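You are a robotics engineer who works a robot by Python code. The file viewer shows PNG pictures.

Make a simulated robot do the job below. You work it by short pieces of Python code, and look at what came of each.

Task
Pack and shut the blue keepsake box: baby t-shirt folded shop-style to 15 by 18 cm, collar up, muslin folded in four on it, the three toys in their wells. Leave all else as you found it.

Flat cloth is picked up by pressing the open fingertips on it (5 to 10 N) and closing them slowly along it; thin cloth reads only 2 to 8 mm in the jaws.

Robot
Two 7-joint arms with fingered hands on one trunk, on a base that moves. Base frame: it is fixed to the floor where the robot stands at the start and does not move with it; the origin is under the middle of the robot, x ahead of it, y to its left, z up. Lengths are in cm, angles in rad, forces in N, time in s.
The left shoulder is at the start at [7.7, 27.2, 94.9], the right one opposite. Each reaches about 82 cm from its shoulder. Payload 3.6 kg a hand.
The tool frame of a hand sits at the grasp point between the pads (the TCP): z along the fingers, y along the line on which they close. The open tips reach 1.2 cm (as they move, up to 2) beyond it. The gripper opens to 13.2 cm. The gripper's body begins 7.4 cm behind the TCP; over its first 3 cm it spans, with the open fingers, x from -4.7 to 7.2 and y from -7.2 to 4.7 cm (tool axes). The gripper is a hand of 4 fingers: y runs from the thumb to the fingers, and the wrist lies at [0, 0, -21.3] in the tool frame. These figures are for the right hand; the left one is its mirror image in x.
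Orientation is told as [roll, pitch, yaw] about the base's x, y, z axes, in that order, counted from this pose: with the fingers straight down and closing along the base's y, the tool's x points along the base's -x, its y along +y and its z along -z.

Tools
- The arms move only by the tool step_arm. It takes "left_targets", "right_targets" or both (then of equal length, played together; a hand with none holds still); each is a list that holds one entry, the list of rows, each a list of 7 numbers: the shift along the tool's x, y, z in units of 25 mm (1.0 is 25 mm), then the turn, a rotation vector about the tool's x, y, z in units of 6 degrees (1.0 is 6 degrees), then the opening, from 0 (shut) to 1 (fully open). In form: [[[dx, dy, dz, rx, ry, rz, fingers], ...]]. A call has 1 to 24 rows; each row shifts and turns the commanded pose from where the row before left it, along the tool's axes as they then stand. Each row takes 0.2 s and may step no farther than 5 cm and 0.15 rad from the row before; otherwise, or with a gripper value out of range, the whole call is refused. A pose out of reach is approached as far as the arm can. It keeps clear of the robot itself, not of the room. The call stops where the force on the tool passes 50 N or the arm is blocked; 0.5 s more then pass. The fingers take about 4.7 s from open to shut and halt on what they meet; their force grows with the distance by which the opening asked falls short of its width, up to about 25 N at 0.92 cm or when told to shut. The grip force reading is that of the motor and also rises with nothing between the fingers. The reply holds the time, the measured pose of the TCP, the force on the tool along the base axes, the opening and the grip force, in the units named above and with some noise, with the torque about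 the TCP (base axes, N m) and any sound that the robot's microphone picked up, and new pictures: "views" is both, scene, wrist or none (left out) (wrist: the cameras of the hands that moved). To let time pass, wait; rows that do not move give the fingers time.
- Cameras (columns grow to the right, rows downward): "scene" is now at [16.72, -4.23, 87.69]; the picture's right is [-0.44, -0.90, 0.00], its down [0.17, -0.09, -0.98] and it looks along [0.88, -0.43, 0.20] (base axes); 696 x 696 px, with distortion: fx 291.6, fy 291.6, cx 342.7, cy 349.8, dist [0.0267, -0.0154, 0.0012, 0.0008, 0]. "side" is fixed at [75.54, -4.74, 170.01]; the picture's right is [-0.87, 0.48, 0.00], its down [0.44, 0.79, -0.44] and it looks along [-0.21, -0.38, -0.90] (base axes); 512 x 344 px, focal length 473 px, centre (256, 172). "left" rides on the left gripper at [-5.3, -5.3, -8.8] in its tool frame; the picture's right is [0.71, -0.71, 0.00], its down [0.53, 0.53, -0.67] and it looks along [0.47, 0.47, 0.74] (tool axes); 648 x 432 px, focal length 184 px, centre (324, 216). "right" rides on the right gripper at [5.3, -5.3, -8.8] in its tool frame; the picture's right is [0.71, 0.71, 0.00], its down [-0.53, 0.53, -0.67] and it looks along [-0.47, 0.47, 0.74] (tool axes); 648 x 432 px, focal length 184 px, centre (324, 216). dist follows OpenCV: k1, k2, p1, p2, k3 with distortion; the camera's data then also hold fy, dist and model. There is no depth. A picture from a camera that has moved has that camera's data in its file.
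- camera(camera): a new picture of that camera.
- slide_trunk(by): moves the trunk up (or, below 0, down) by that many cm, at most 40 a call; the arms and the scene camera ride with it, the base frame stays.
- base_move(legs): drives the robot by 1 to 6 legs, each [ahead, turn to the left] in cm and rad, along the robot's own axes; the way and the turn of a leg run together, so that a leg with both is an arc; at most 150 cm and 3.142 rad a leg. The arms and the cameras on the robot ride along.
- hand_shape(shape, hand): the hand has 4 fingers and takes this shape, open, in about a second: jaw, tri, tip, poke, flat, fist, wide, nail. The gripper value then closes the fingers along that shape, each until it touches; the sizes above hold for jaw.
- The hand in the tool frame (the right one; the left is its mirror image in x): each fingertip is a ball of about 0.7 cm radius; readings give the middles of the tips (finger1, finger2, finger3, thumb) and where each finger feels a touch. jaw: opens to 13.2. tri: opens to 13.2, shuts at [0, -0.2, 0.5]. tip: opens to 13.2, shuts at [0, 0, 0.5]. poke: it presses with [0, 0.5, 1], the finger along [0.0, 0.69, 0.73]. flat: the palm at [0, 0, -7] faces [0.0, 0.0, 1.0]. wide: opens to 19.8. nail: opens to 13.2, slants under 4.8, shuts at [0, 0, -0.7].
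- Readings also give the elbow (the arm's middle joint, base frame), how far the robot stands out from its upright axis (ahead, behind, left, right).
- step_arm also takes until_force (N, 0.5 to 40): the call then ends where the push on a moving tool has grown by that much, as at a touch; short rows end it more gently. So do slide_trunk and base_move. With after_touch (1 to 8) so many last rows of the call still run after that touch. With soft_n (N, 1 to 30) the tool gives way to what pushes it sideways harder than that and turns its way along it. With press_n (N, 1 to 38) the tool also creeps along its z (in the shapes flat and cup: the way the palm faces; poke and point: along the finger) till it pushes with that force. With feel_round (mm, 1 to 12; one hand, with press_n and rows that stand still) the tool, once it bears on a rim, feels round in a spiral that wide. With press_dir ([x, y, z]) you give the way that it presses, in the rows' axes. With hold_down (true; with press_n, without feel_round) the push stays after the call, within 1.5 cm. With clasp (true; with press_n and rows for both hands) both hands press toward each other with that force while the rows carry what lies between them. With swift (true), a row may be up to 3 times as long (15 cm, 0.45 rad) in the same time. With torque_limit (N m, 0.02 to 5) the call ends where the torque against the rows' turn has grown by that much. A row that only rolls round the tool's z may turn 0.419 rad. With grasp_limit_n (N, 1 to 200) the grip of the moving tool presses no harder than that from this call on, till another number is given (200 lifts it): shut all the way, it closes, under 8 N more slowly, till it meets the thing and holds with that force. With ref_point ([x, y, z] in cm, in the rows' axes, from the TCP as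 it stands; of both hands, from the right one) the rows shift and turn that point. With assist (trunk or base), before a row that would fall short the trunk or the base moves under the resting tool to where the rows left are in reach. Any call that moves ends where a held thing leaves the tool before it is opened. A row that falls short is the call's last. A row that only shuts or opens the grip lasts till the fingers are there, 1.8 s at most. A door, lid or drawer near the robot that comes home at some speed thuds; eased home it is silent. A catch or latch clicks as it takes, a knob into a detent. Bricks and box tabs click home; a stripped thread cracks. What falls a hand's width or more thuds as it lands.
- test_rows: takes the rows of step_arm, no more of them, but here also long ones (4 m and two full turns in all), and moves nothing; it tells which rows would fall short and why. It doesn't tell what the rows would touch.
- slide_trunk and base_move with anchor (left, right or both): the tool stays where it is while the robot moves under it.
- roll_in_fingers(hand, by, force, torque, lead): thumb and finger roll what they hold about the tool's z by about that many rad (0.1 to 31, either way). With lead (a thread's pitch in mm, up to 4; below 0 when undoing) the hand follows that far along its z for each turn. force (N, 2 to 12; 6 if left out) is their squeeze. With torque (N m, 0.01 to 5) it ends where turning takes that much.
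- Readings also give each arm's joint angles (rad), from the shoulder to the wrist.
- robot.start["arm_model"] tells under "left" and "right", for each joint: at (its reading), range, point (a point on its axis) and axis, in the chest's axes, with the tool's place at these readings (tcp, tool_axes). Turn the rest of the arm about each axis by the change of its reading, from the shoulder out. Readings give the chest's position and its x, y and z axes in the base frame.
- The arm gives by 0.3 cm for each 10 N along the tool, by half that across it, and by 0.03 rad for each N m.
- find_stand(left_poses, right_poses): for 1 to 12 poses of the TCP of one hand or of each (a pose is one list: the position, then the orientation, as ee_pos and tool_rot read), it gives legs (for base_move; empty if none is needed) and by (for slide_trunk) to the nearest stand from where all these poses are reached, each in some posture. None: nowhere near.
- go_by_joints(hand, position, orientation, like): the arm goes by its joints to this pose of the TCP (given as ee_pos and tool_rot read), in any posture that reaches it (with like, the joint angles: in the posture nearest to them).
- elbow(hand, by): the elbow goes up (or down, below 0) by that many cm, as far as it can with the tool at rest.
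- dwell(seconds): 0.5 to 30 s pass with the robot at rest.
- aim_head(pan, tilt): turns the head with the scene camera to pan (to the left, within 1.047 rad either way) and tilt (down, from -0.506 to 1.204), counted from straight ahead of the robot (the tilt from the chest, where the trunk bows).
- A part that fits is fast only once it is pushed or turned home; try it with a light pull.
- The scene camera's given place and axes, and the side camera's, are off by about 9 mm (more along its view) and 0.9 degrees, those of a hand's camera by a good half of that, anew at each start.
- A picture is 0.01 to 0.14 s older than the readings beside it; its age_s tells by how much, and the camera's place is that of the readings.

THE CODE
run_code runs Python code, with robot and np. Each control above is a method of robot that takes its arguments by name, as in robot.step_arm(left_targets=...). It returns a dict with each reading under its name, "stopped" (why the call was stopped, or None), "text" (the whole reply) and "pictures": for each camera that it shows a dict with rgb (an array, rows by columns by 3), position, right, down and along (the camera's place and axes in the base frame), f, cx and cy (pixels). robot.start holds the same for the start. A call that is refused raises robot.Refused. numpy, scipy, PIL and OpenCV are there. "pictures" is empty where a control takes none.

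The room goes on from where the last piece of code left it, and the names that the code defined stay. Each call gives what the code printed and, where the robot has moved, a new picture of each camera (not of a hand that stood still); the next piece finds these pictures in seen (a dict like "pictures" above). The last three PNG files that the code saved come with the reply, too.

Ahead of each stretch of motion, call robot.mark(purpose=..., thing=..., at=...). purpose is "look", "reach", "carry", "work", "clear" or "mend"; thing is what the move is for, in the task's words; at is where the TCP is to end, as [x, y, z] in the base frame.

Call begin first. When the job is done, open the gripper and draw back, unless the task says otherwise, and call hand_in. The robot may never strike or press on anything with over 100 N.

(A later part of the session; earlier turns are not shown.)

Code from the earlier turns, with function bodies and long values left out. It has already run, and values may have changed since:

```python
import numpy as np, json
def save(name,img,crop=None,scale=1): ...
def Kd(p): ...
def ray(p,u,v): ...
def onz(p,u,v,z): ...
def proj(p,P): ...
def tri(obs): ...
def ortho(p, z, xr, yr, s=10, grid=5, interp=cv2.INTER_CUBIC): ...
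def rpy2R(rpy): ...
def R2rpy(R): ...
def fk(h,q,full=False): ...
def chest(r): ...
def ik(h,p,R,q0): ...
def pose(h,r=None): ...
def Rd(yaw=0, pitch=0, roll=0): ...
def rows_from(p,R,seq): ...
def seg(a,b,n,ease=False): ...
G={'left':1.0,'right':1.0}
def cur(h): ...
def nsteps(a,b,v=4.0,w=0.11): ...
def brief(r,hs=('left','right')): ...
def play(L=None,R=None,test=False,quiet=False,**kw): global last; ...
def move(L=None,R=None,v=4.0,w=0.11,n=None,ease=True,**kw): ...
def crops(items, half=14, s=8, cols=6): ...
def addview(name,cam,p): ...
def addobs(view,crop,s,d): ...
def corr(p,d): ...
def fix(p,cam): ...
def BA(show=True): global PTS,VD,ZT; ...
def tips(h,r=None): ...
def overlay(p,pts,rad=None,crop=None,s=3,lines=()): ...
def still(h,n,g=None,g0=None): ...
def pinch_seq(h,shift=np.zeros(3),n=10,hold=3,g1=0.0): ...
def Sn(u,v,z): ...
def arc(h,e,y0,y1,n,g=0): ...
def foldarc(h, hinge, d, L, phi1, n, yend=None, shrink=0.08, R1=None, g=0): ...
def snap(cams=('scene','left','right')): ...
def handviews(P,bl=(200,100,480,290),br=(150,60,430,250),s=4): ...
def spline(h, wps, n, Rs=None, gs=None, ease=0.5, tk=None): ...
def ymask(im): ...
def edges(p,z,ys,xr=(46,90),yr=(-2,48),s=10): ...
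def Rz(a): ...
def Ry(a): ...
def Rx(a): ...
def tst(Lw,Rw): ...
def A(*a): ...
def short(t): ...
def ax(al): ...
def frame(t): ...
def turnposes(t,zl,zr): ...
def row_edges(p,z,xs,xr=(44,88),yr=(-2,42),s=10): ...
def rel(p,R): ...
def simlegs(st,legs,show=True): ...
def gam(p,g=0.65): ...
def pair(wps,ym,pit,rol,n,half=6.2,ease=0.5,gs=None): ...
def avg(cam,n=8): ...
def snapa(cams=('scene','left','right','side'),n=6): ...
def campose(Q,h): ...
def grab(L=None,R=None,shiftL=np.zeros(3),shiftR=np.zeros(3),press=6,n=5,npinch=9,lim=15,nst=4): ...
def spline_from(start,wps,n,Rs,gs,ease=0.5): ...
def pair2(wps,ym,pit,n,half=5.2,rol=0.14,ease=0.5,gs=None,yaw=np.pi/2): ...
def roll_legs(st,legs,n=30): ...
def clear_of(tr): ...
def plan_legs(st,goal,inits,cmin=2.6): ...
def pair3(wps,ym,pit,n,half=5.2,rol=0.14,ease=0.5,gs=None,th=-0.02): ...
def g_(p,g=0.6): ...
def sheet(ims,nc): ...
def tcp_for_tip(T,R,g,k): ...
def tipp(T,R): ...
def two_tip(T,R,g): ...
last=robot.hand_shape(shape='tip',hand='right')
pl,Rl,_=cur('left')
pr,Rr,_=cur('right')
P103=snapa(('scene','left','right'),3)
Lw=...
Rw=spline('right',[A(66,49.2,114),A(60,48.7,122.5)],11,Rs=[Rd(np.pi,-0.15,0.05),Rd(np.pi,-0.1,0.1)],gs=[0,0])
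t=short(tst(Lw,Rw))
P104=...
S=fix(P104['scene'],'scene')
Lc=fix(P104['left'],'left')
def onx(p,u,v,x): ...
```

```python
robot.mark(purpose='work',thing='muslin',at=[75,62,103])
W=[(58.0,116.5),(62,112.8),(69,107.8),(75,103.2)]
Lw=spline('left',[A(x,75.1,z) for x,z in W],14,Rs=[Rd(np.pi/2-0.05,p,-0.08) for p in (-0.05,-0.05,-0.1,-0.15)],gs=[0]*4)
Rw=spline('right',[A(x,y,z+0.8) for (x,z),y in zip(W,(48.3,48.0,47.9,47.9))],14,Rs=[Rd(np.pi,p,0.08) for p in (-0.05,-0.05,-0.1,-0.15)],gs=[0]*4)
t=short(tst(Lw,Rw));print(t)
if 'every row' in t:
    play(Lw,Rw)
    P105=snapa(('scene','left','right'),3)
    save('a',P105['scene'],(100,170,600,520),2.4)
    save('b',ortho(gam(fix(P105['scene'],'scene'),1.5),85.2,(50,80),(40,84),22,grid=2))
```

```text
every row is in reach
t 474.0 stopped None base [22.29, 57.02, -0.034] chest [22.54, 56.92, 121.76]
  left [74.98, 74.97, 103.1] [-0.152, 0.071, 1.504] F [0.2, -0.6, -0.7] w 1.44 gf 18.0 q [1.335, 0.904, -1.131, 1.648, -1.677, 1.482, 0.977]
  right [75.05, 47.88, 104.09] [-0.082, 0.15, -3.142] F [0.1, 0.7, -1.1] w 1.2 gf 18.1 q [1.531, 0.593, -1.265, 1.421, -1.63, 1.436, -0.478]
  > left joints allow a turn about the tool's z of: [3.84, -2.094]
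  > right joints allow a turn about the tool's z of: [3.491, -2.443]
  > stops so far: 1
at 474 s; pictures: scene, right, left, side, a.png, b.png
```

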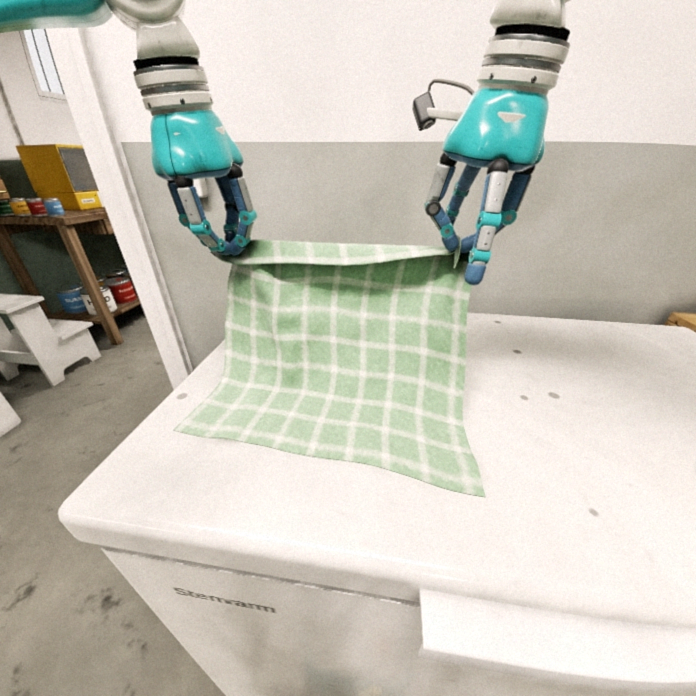

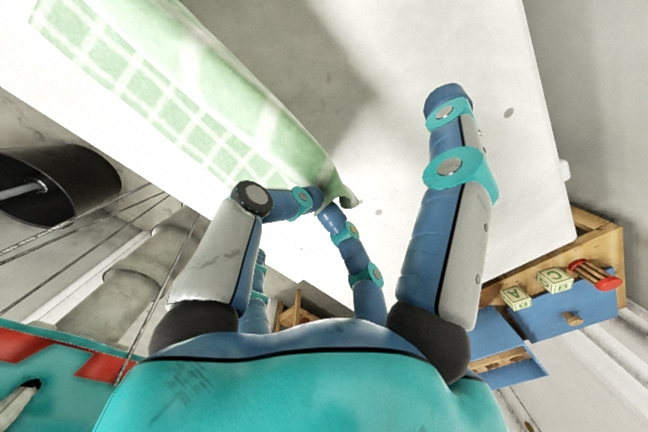

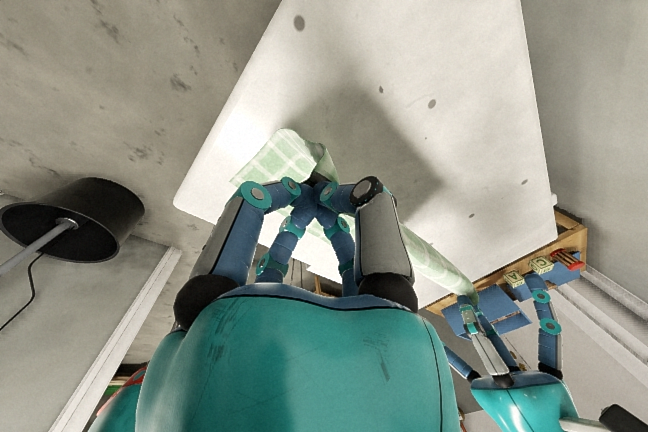

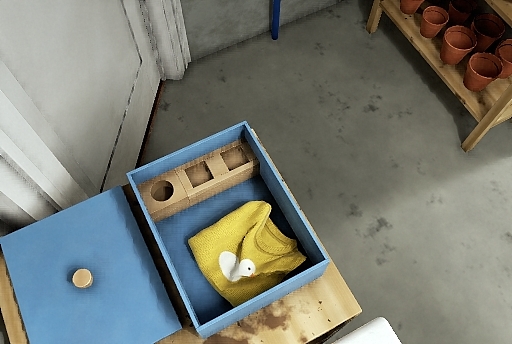

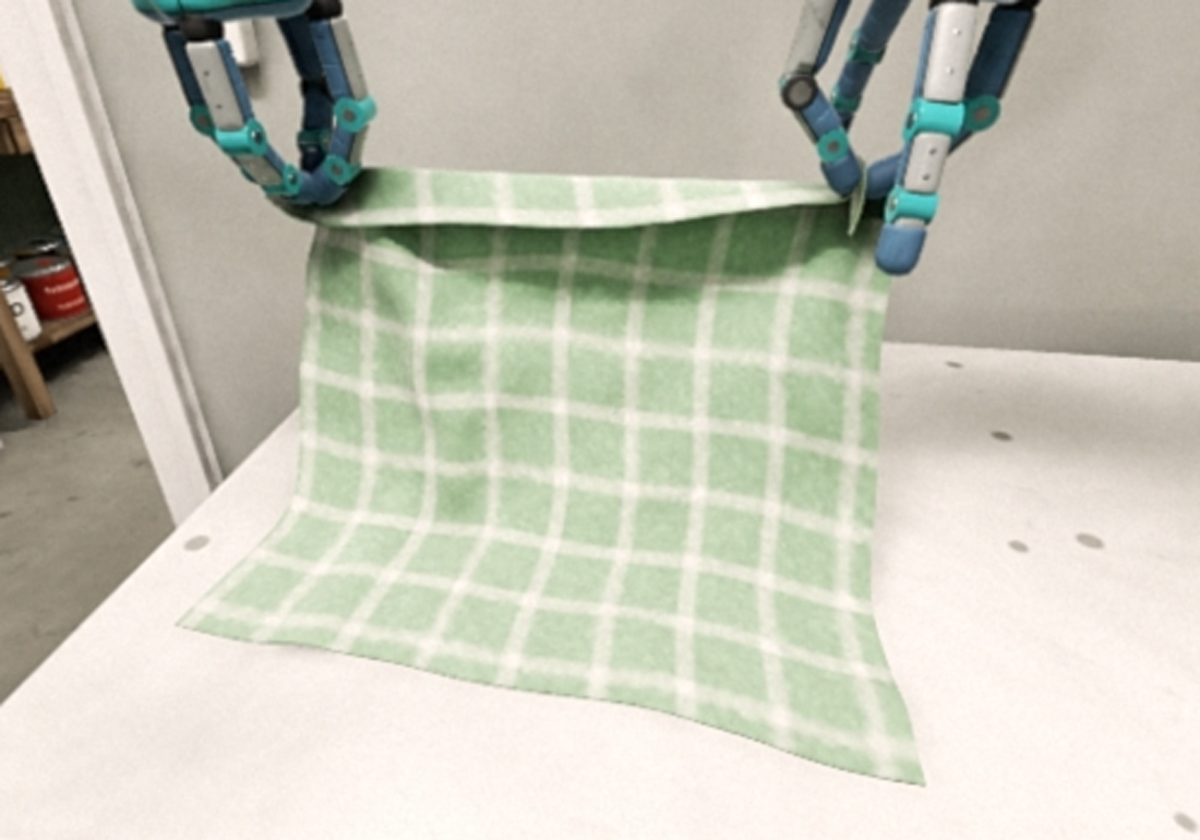

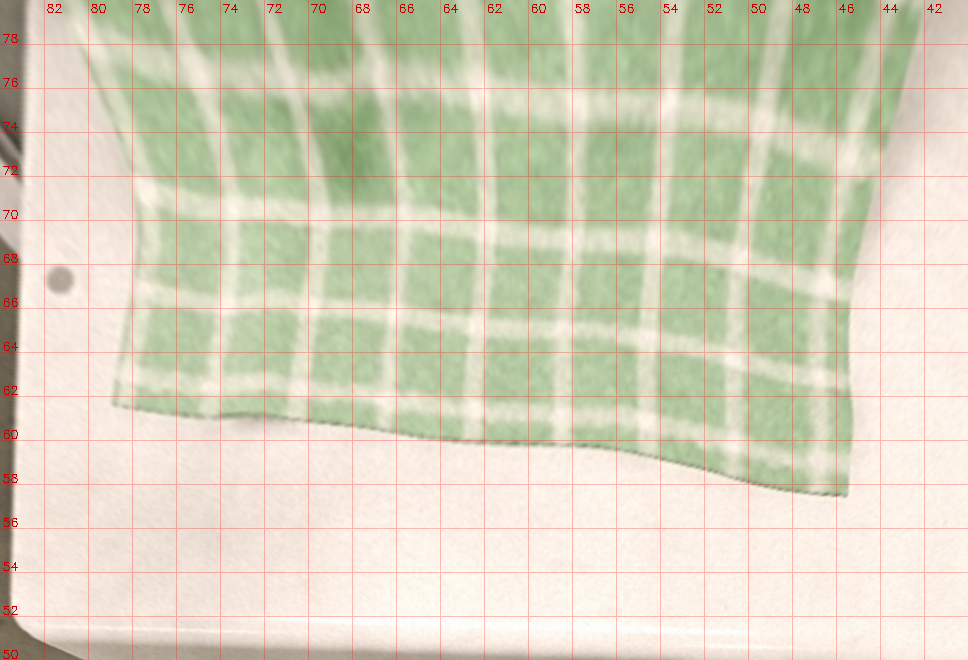

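```python
robot.mark(purpose='work',thing='muslin',at=[61.8,62,87])
WL=[(77.6,75.0,99.8),(75,75.2,96.4),(70.5,75.4,93.2),(66.2,75.6,90.2)]
WR=[(74.0,48.0,101),(70.5,48.3,97.3),(65.5,48.5,93.6),(60.8,48.7,90.2)]
Lw=spline('left',WL,13,Rs=[Rd(np.pi/2-a,p,-0.06) for a,p in ((0.08,-0.17),(0.12,-0.15),(0.16,-0.08),(0.2,-0.03))],gs=[0]*4)
Rw=spline('right',WR,13,Rs=[Rd(np.pi-a,p,0.05) for a,p in ((0.03,-0.15),(0.07,-0.15),(0.1,-0.12),(0.12,-0.08))],gs=[0]*4)
t=short(tst(Lw,Rw));print(t)
if 'every row' in t:
    play(Lw,Rw)
    P106=snapa(('scene','left','right'),3)
    save('a',P106['scene'],(100,270,600,560),2.4)
    save('b',np.hstack([ortho(gam(fix(P106[k],k),1.5),85.3,(52,84),(42,82),16,grid=2) for k in ('scene','left')]))
```

```text
every row is in reach
t 477.2 stopped None base [22.29, 57.02, -0.034] chest [22.5, 56.88, 121.92]
  left [66.28, 75.55, 90.24] [-0.045, 0.059, 1.37] F [-0.5, -1.8, -0.4] w 1.44 gf 17.5 q [1.101, 0.916, -1.253, 1.854, -1.822, 1.349, 0.99]
  right [60.85, 48.7, 90.14] [-0.063, 0.081, 3.021] F [0.8, 1.7, -0.8] w 1.2 gf 18.2 q [1.306, 0.595, -1.456, 1.88, -1.897, 1.326, 0.091]
  > left joints allow a turn about the tool's z of: [4.014, -2.094]
  > right joints allow a turn about the tool's z of: [3.316, -3.142]
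  > stops so far: 1
at 477 s; pictures: scene, right, left, side, a.png, b.png
```

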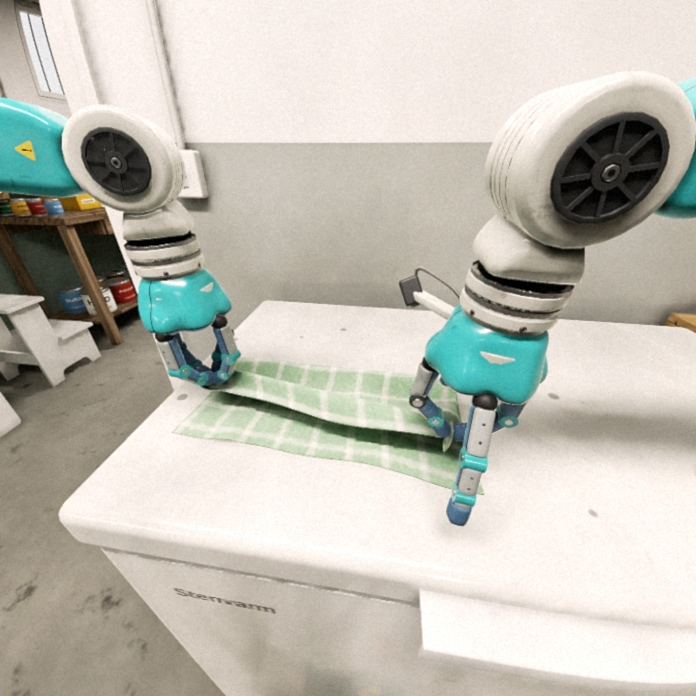

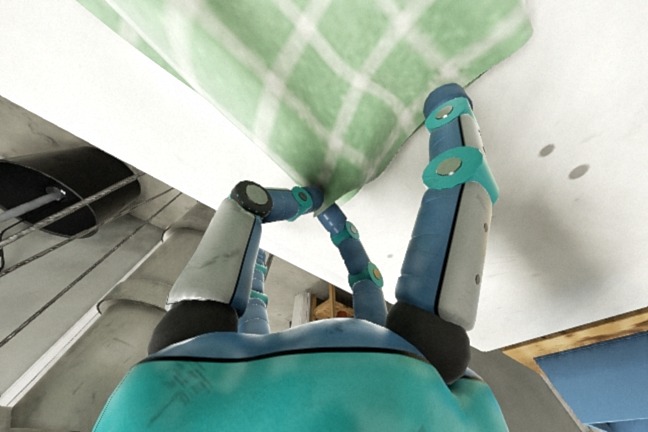

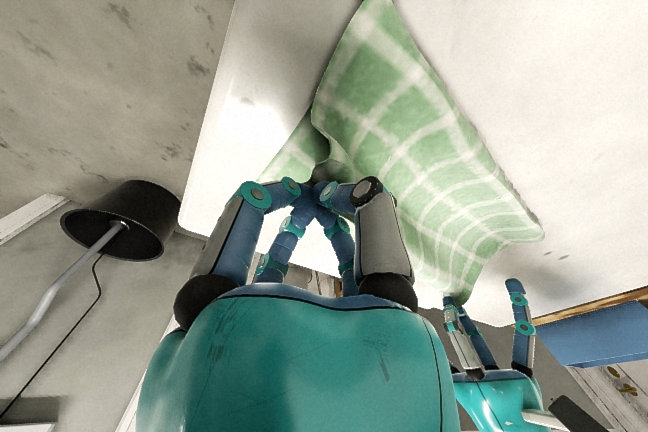

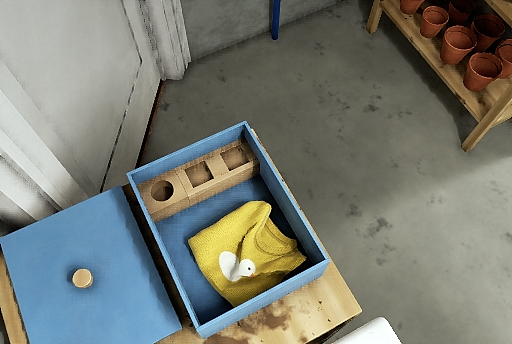

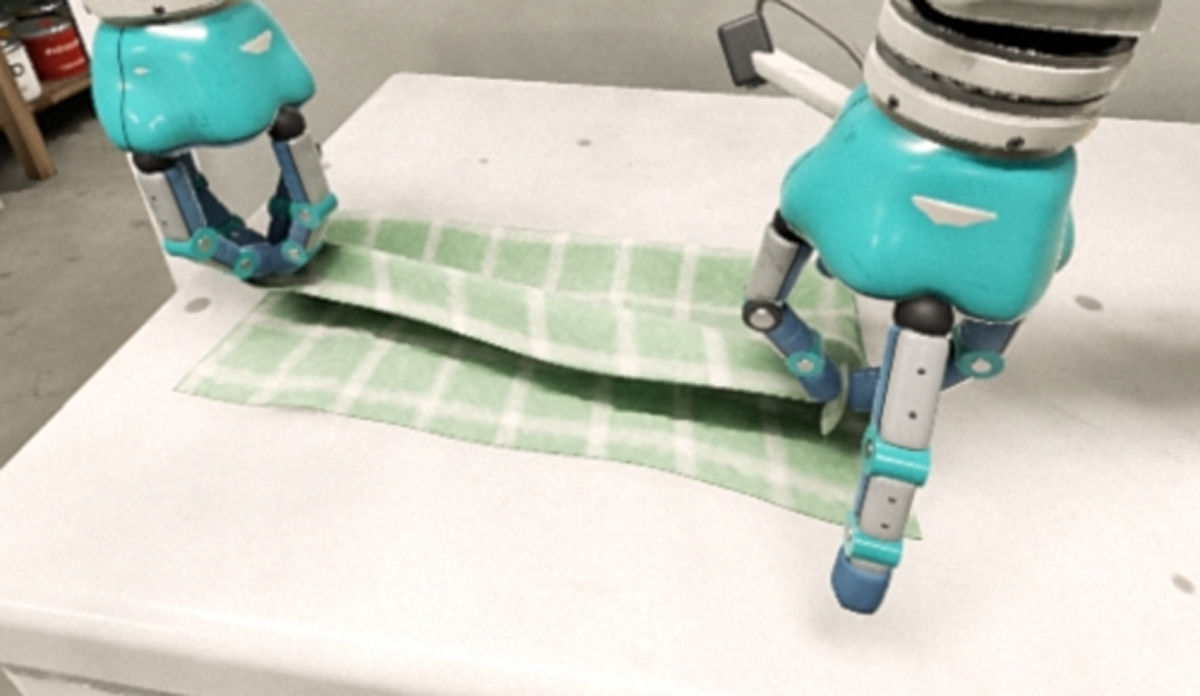

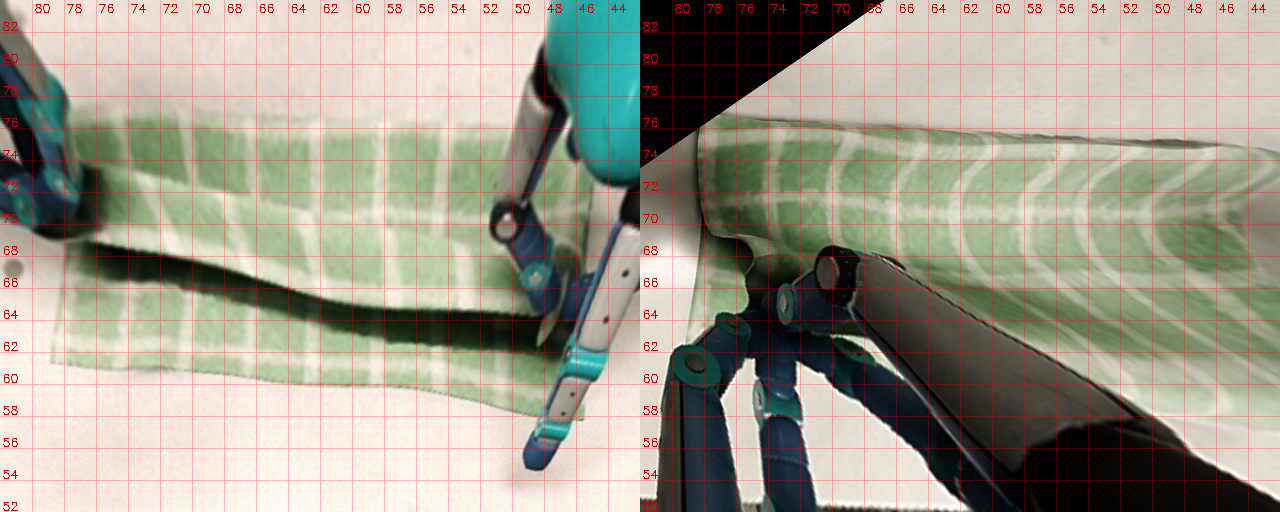

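```python
S=fix(P106['scene'],'scene');Lc=fix(P106['left'],'left');Rc=fix(P106['right'],'right')
save('a',gam(P106['right'],1.8),(60,0,380,240),3.5)
save('b',gam(P106['left'],1.2),(240,60,420,240),5)
save('c',gam(P106['scene'],1.3),(160,340,300,450),7)
for u,v in [(232,392),(260,399),(292,410),(325,420),(363,427),(400,432),(436,437),(445,450)]:
    out=[]
    for z in (87,88,89,90):
        X=onz(S,u,v,z); out.append((X.round(1).tolist(),proj(Rc,X)[0].round().tolist()))
    print(u,v,out)
```

```text
232 392 [([67.0, 73.9, 87.0], [-1371.0, -1774.0]), ([65.9, 73.2, 88.0], [-1409.0, -1626.0]), ([64.7, 72.5, 89.0], [-1448.0, -1474.0]), ([63.6, 71.8, 90.0], [-1489.0, -1318.0])]
260 399 [([66.1, 69.9, 87.0], [-365.0, -619.0]), ([65.0, 69.4, 88.0], [-398.0, -563.0]), ([64.0, 68.9, 89.0], [-432.0, -503.0]), ([62.9, 68.3, 90.0], [-469.0, -439.0])]
292 410 [([64.7, 65.6, 87.0], [-19.0, -201.0]), ([63.7, 65.2, 88.0], [-42.0, -169.0]), ([62.7, 64.8, 89.0], [-66.0, -136.0]), ([61.6, 64.5, 90.0], [-93.0, -100.0])]
325 420 [([63.6, 61.4, 87.0], [128.0, -30.0]), ([62.6, 61.3, 88.0], [110.0, -8.0]), ([61.6, 61.1, 89.0], [90.0, 16.0]), ([60.7, 60.9, 90.0], [69.0, 42.0])]
363 427 [([63.1, 57.1, 87.0], [222.0, 63.0]), ([62.1, 57.1, 88.0], [207.0, 80.0]), ([61.2, 57.1, 89.0], [191.0, 99.0]), ([60.2, 57.1, 90.0], [173.0, 120.0])]
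400 432 [([62.8, 53.1, 87.0], [285.0, 118.0]), ([61.9, 53.3, 88.0], [271.0, 133.0]), ([61.0, 53.5, 89.0], [257.0, 149.0]), ([60.0, 53.6, 90.0], [241.0, 167.0])]
436 437 [([62.6, 49.4, 87.0], [329.0, 158.0]), ([61.7, 49.7, 88.0], [317.0, 171.0]), ([60.8, 50.0, 89.0], [304.0, 185.0]), ([59.8, 50.3, 90.0], [290.0, 200.0])]
445 450 [([61.0, 48.8, 87.0], [322.0, 180.0]), ([60.1, 49.1, 88.0], [311.0, 192.0]), ([59.3, 49.4, 89.0], [299.0, 205.0]), ([58.4, 49.8, 90.0], [286.0, 219.0])]
at 477 s; pictures: a.png, b.png, c.png
```

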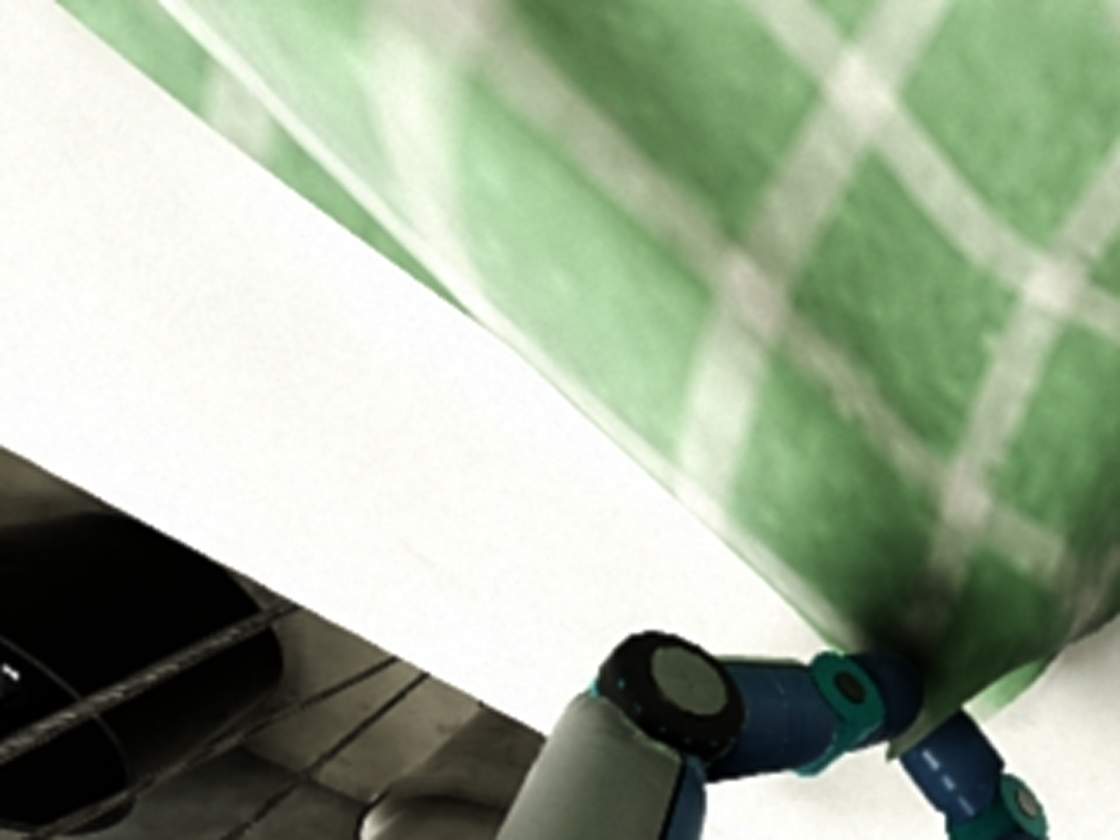

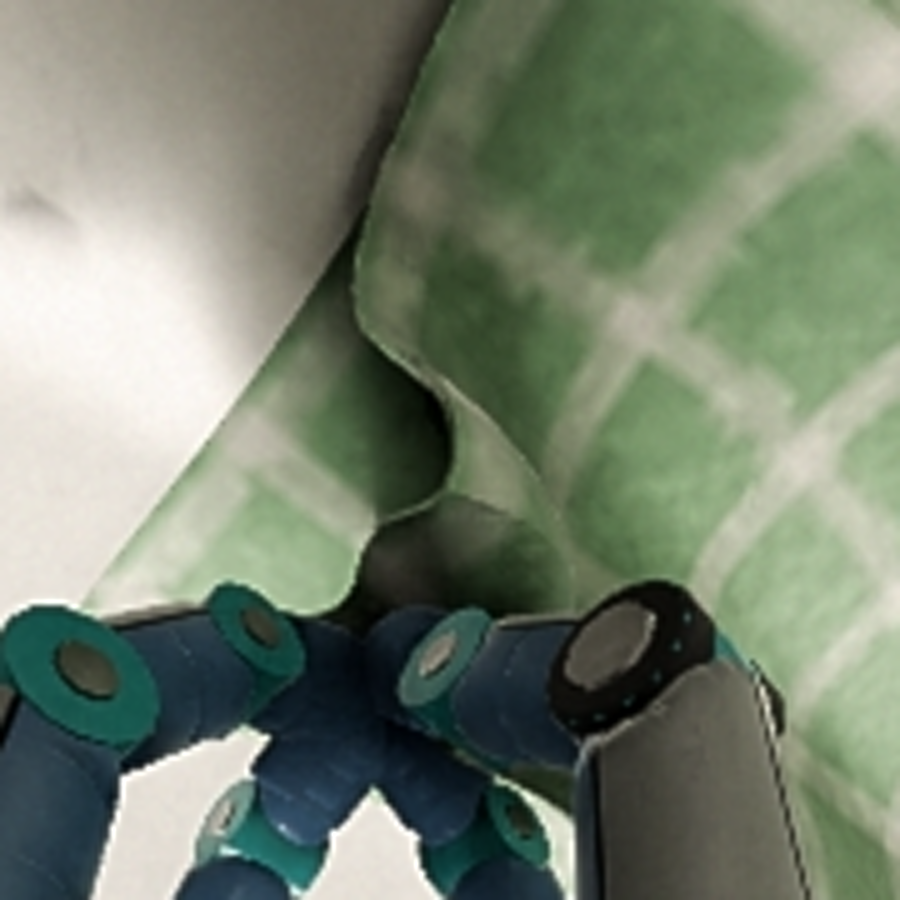

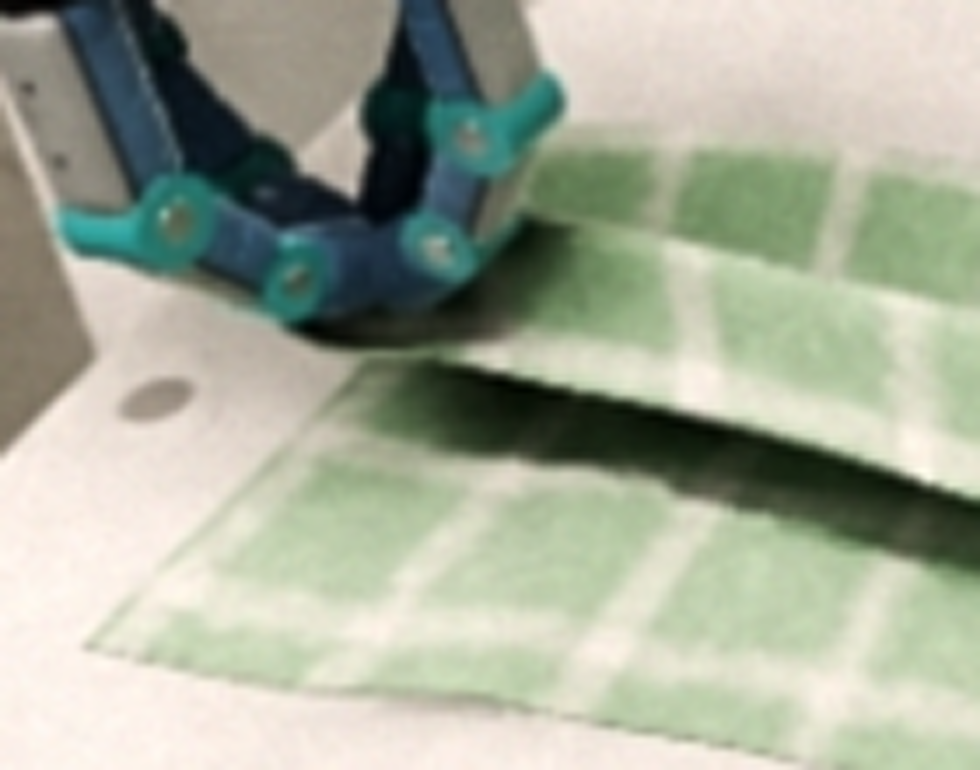

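```python
Rl=Rd(np.pi/2-0.18,0,-0.05);Rr=Rd(np.pi-0.12,0.0,0.03)
Lw=spline('left',[A(63.8,76.4,88.8),A(62.8,76.6,87.2)],6,Rs=[Rl,Rl],gs=[0,0])
Rw=spline('right',[A(59.3,49.8,88.6),A(58.7,50.0,87.0)],6,Rs=[Rr,Rr],gs=[0,0])
play(Lw,Rw)
robot.mark(purpose='clear',thing='muslin',at=[61,63,95])
pl,Rl,_=cur('left');pr,Rr,_=cur('right')
gl=[0.08,0.16,0.22,0.26,0.28,0.28,0.28,0.28,0.28]; zz=[0,0,0.1,0.5,1.5,3.2,5.5,7.5,8.5]
play([(pl+A(0,0,z),Rl,g) for g,z in zip(gl,zz)],[(pr+A(0,-0.1*min(z,2),z),Rr,g) for g,z in zip(gl,zz)])
P107=snapa(('scene','left','right'),3)
save('a',P107['scene'],(100,270,600,560),2.4)
save('b',np.hstack([ortho(gam(fix(P107[k],k),1.5),85.5,(52,84),(42,82),16,grid=2) for k in ('scene','left')]))
```

```text
t 479.5 stopped None base [22.29, 57.02, -0.034] chest [22.49, 56.9, 121.81]
  left [62.74, 76.65, 87.24] [-0.01, 0.049, 1.386] F [0.1, -0.5, 0.1] w 1.42 gf 18.0 q [1.047, 0.946, -1.311, 1.937, -1.873, 1.318, 1.063]
  right [58.73, 49.96, 87.07] [-0.024, -0.009, 3.023] F [0.0, 0.5, 0.4] w 1.2 gf 17.9 q [1.269, 0.515, -1.484, 1.801, -1.855, 1.332, 0.075]
  > left joints allow a turn about the tool's z of: [4.014, -2.269]
  > right joints allow a turn about the tool's z of: [3.316, -3.142]
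  > stops so far: 1
t 482.4 stopped None base [22.29, 57.02, -0.034] chest [22.5, 56.9, 121.81]
  left [62.79, 76.6, 95.71] [-0.012, 0.047, 1.386] F [0.0, 0.0, -0.4] w 3.66 gf 0.1 q [1.168, 1.023, -1.208, 2.035, -1.703, 1.445, 1.089]
  right [58.67, 49.74, 95.54] [-0.024, -0.01, 3.021] F [0.1, 0.1, -1.1] w 3.6 gf 0.1 q [1.391, 0.588, -1.368, 1.909, -1.696, 1.443, 0.106]
  > left joints allow a turn about the tool's z of: [4.014, -1.92]
  > right joints allow a turn about the tool's z of: [2.967, -2.967]
  > stops so far: 1
at 482 s; pictures: scene, right, left, side, a.png, b.png
```

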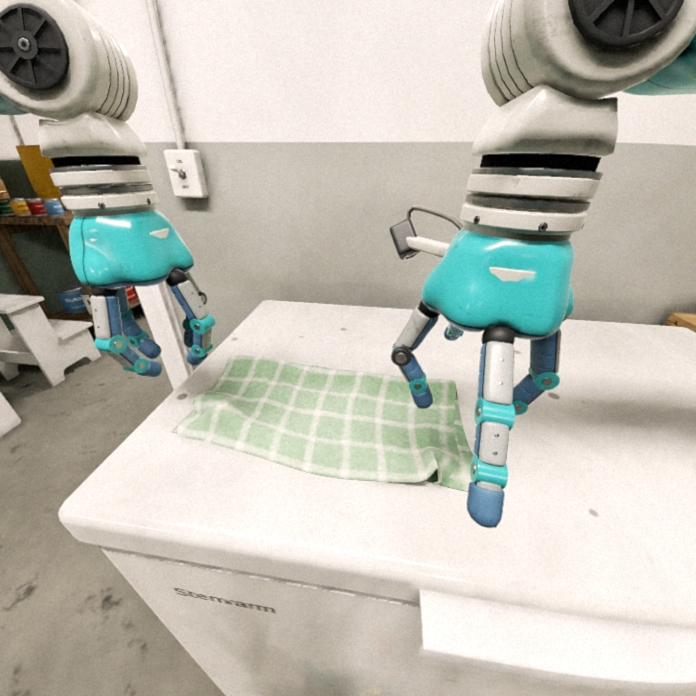

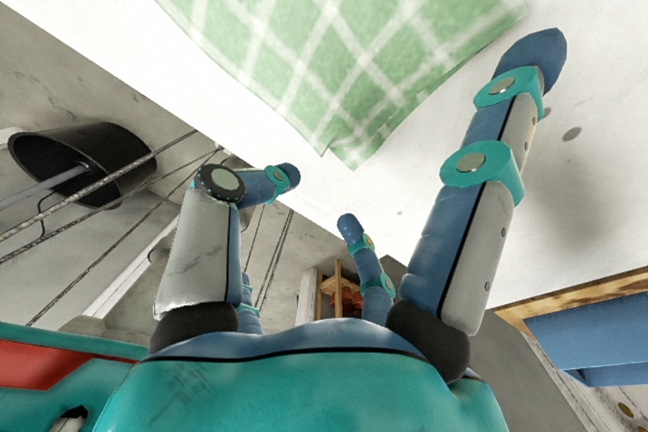

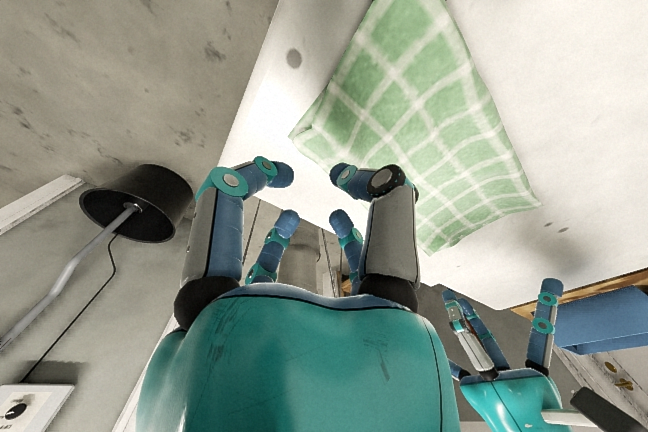

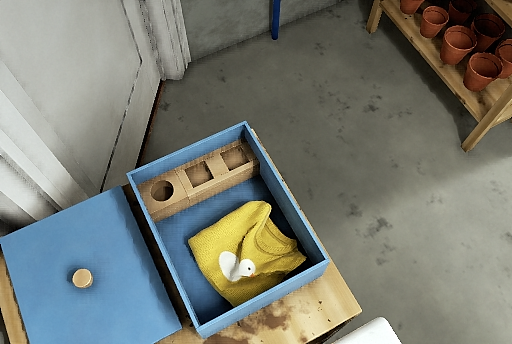

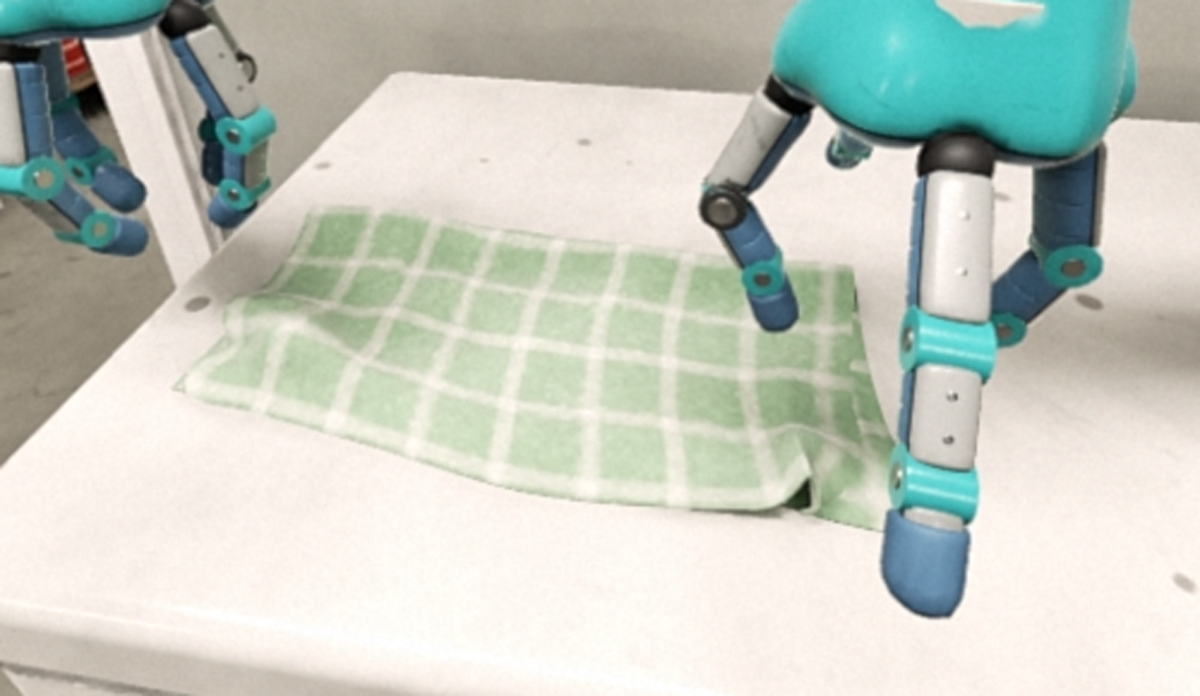

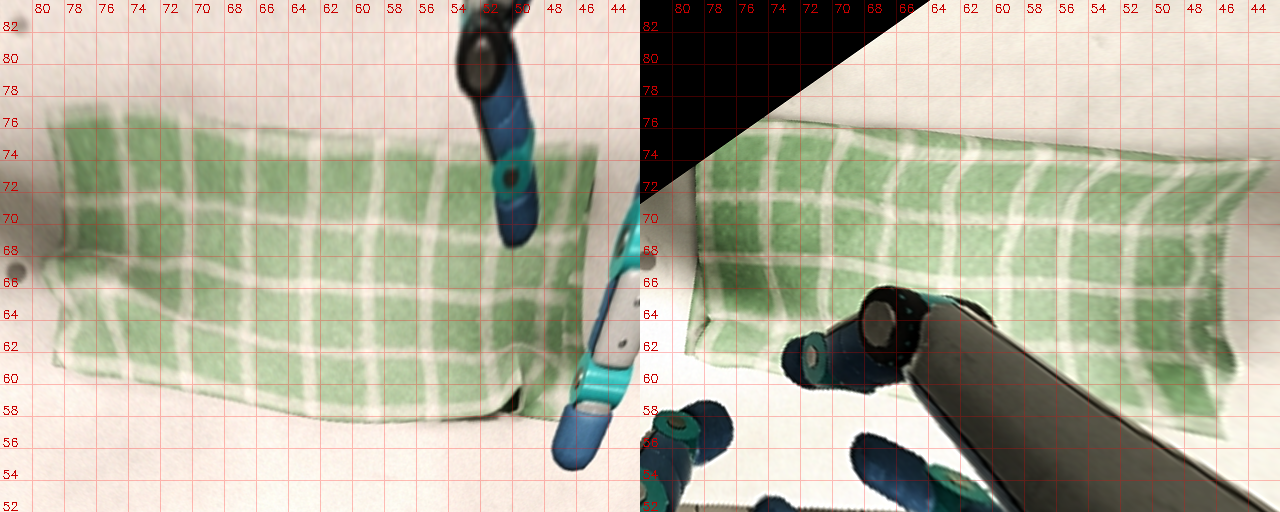

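```python
P107=snapa(('scene','left','right'),8)
save('a',gam(P107['right'],1.8),(260,0,560,200),4)
save('b',gam(P107['scene'],1.5),(390,370,500,510),7)
save('c',ortho(gam(fix(P107['right'],'right'),1.8),85.4,(54,78),(42,60),40,grid=2))
```

```text
at 482 s; pictures: a.png, b.png, c.png
```

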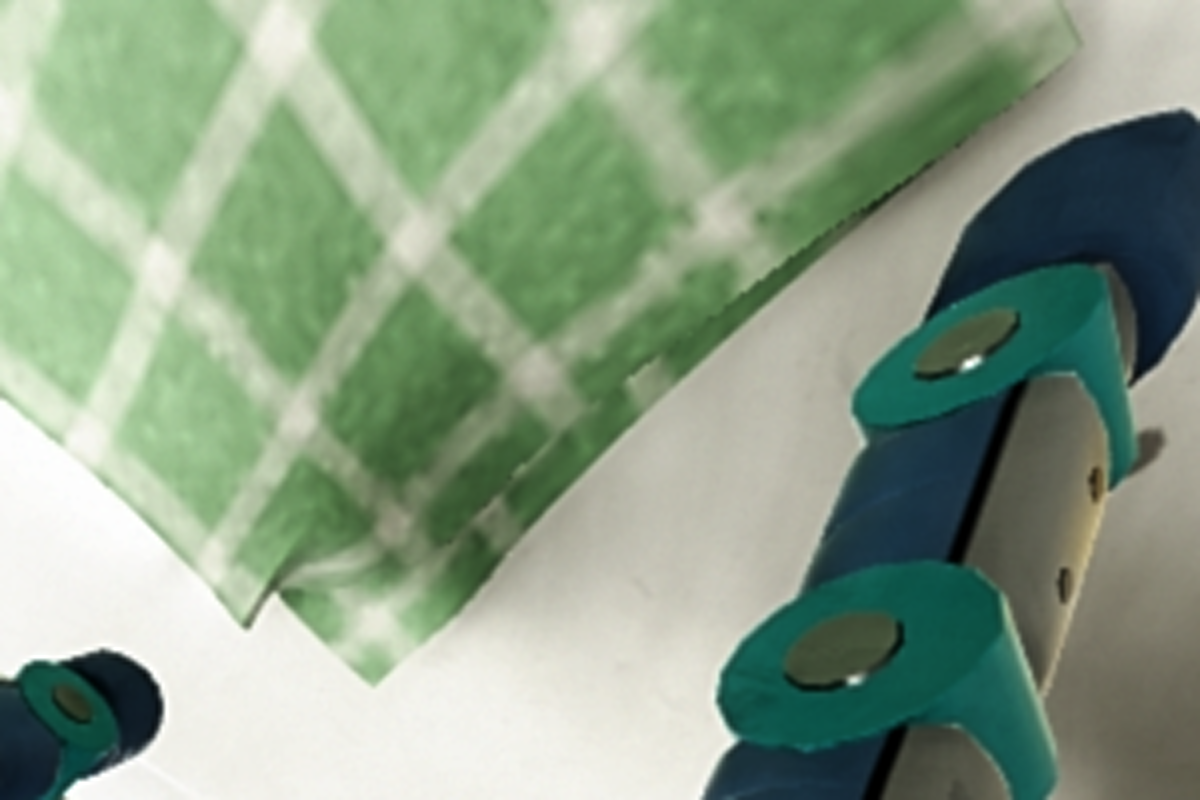

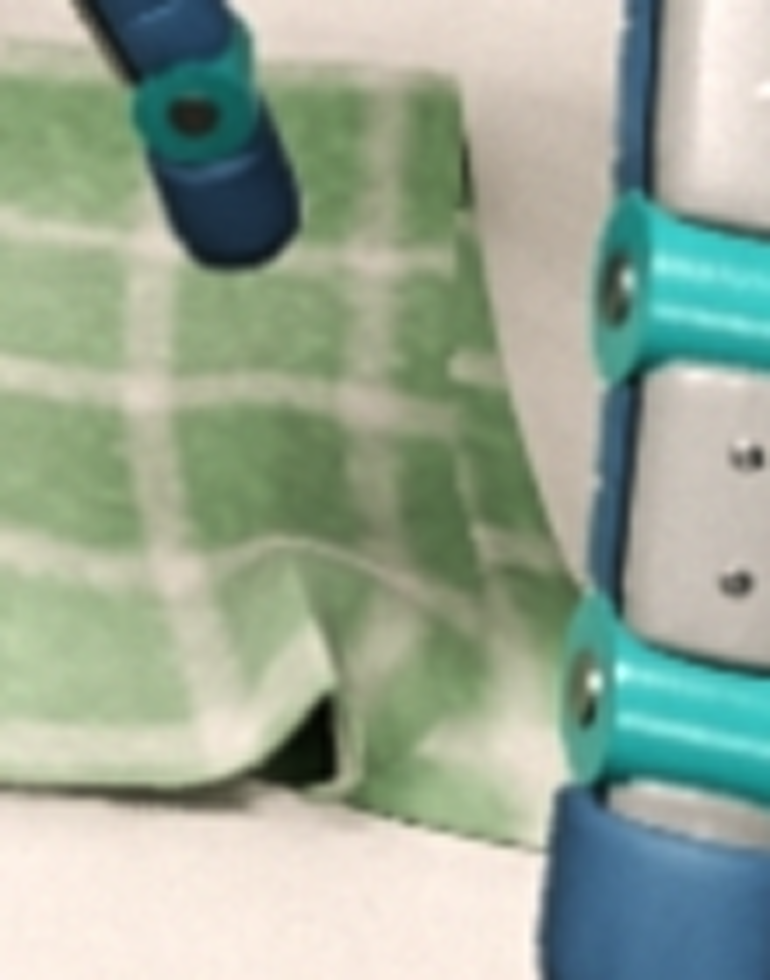

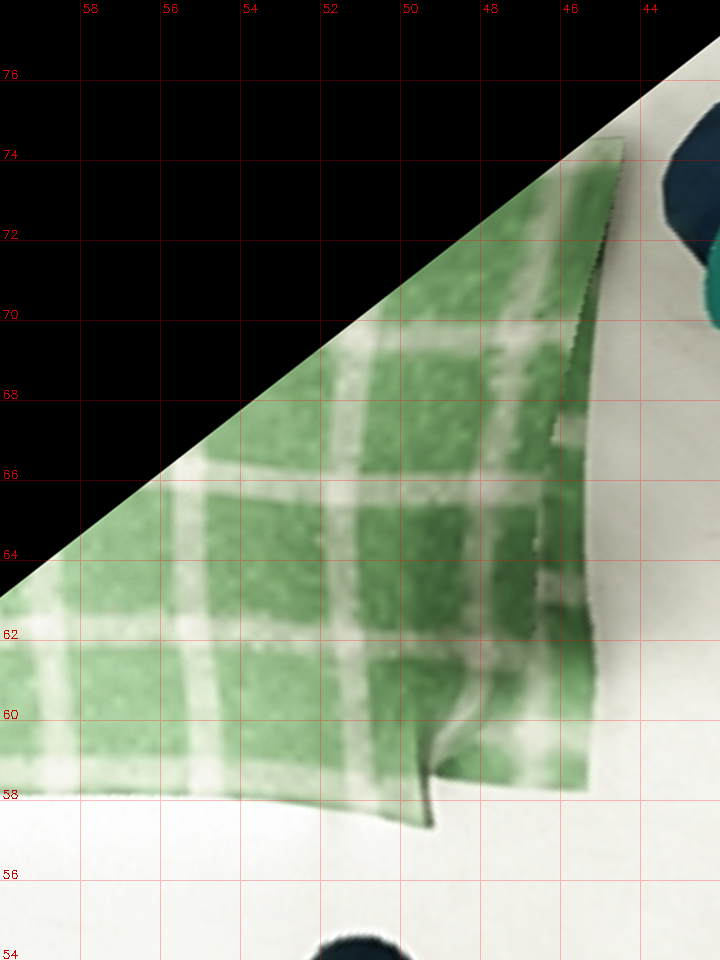

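```python
Lc=fix(P107['left'],'left');S=fix(P107['scene'],'scene');Rc=fix(P107['right'],'right')
print('near L',onz(Lc,288,136,85.2),'near R',onz(Rc,353.5,171,85.2),'crease R',tri([(Rc,530,10),(S,456,381),(Lc,541,205)]))
print('crease mid',onz(Lc,488,92,85.9),onz(Lc,500,117,85.9),'crease L',onz(S,229,357,86.6))
th=-0.085; u=A(np.cos(th),np.sin(th),0); g=0.5; off=(0.7+6.6*g)/np.sqrt(2)
nearP=A(61.7,61.8,0); farP=A(73.6,61.0,0)
RR=Rd(np.pi/4+th,-0.02,0); RL=Rd(np.pi/4+th,0.02,0)
cR=nearP-u*off; cL=farP+u*off
Lw=spline('left',[A(72,70,95),cL+A(0,0.5,91),cL+A(0,0,87.4)],18,Rs=[Rd(1.05,-0.05,-0.05),RL,RL],gs=[0.42,g,g])
def yawpath(h,wps,yaws,pr,gs,n,ease=0.3):
    # positions by spline, yaw turned steadily
    s=spline(h,wps,n,gs=gs,ease=ease); out=[]
    for k,(p,R,gg) in enumerate(s):
        a=min(1,(k+1)/(n-2)); out.append((p,Rd(yaws[0]+(yaws[1]-yaws[0])*a,pr[0]*a,pr[1]*a),gg))
    return out
Rw=yawpath('right',[A(58.6,56,95),cR+A(0,-0.5,91),cR+A(0,0,87.4)],(3.02,np.pi/4+th),(-0.02,0),[0.3,0.3,0.3],19)
Lw=Lw+[Lw[-1]]
sh=off-0.45
Lw2=[(cL+A(0,0,86)-u*sh,RL,0)];Rw2=[(cR+A(0,0,86)+u*sh,RR,0)]
print(cR,cL)
print(short(tst(Lw+Lw2,Rw+Rw2)))
```

```text
near L [61.83 79.15 85.2 ] near R [58.25 45.22 85.2 ] crease R (array([73.87, 44.89, 86.4 ]), [0.2, 0.17, 0.11])
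crease mid [75.79 65.95 85.9 ] [75.53 62.61 85.9 ] crease L [75.1  78.12 86.6 ]
[58.88 62.04  0.  ] [76.42 60.76  0.  ]
every row is in reach
at 482 s; pictures: scene, side
```

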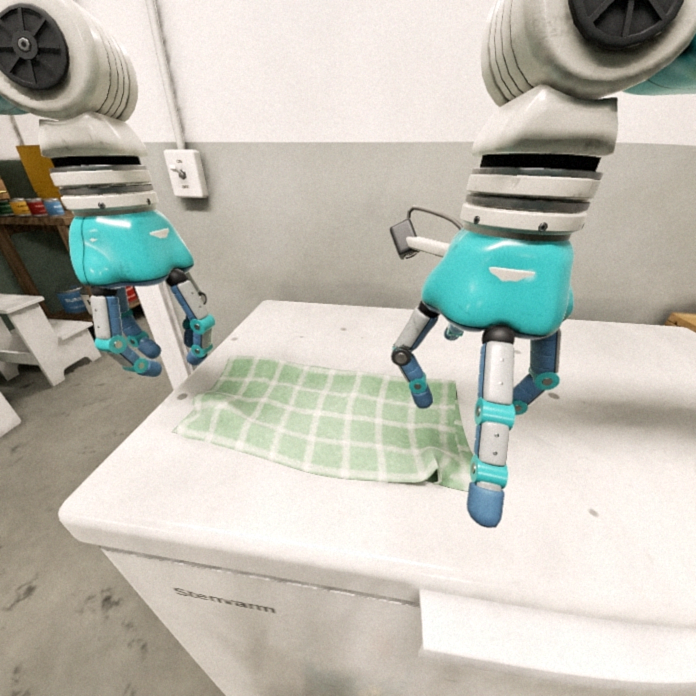

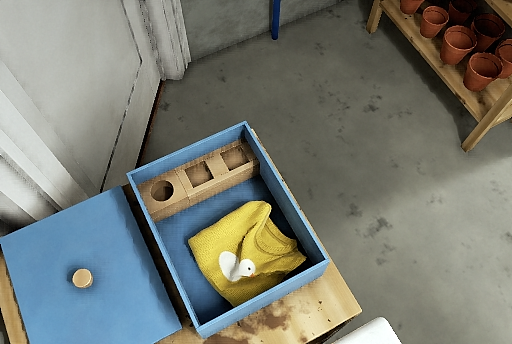

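```python
nearP=A(61.95,61.8,0); farP=A(73.7,61.15,0)
cR=nearP-u*off; cL=farP+u*off
robot.mark(purpose='reach',thing='muslin',at=[67.8,61.5,86.3])
last=robot.hand_shape(shape='jaw',hand='right'); G['right']=1.0
Lw=spline('left',[A(72,70,95),cL+A(0,0.5,91),cL+A(0,0,87.6)],19,Rs=[Rd(1.05,-0.05,-0.05),RL,RL],gs=[0.42,g,g])
Rw=yawpath('right',[A(58.6,56,95),cR+A(0,-0.5,91),cR+A(0,0,87.6)],(3.02,np.pi/4+th),(-0.02,0),[0.7,g,g],19)
play(Lw,Rw)
P108=snapa(('scene','left','right'),3)
save('a',gam(P108['left'],1.5),(150,40,500,290),3)
save('b',gam(P108['right'],1.5),(150,40,500,290),3)
```

```text
t 487.6 stopped None base [22.29, 57.02, -0.034] chest [22.51, 56.9, 121.81]
  left [76.53, 60.97, 87.53] [0.014, 0.017, 0.703] F [0.0, -0.2, 0.1] w 6.46 gf 0.0 q [1.328, 0.257, -1.332, 0.887, -1.717, 1.379, 0.044]
  right [59.15, 62.04, 87.58] [-0.01, -0.016, 0.7] F [0.2, 0.2, -0.7] w 6.6 gf 0.1 q [1.276, 0.119, -1.367, 1.436, -1.925, 1.475, 2.393]
  > left joints allow a turn about the tool's z of: [2.967, -2.967]
  > right joints allow a turn about the tool's z of: [0.873, -5.411]
  > stops so far: 1
at 488 s; pictures: scene, right, left, side, a.png, b.png
```

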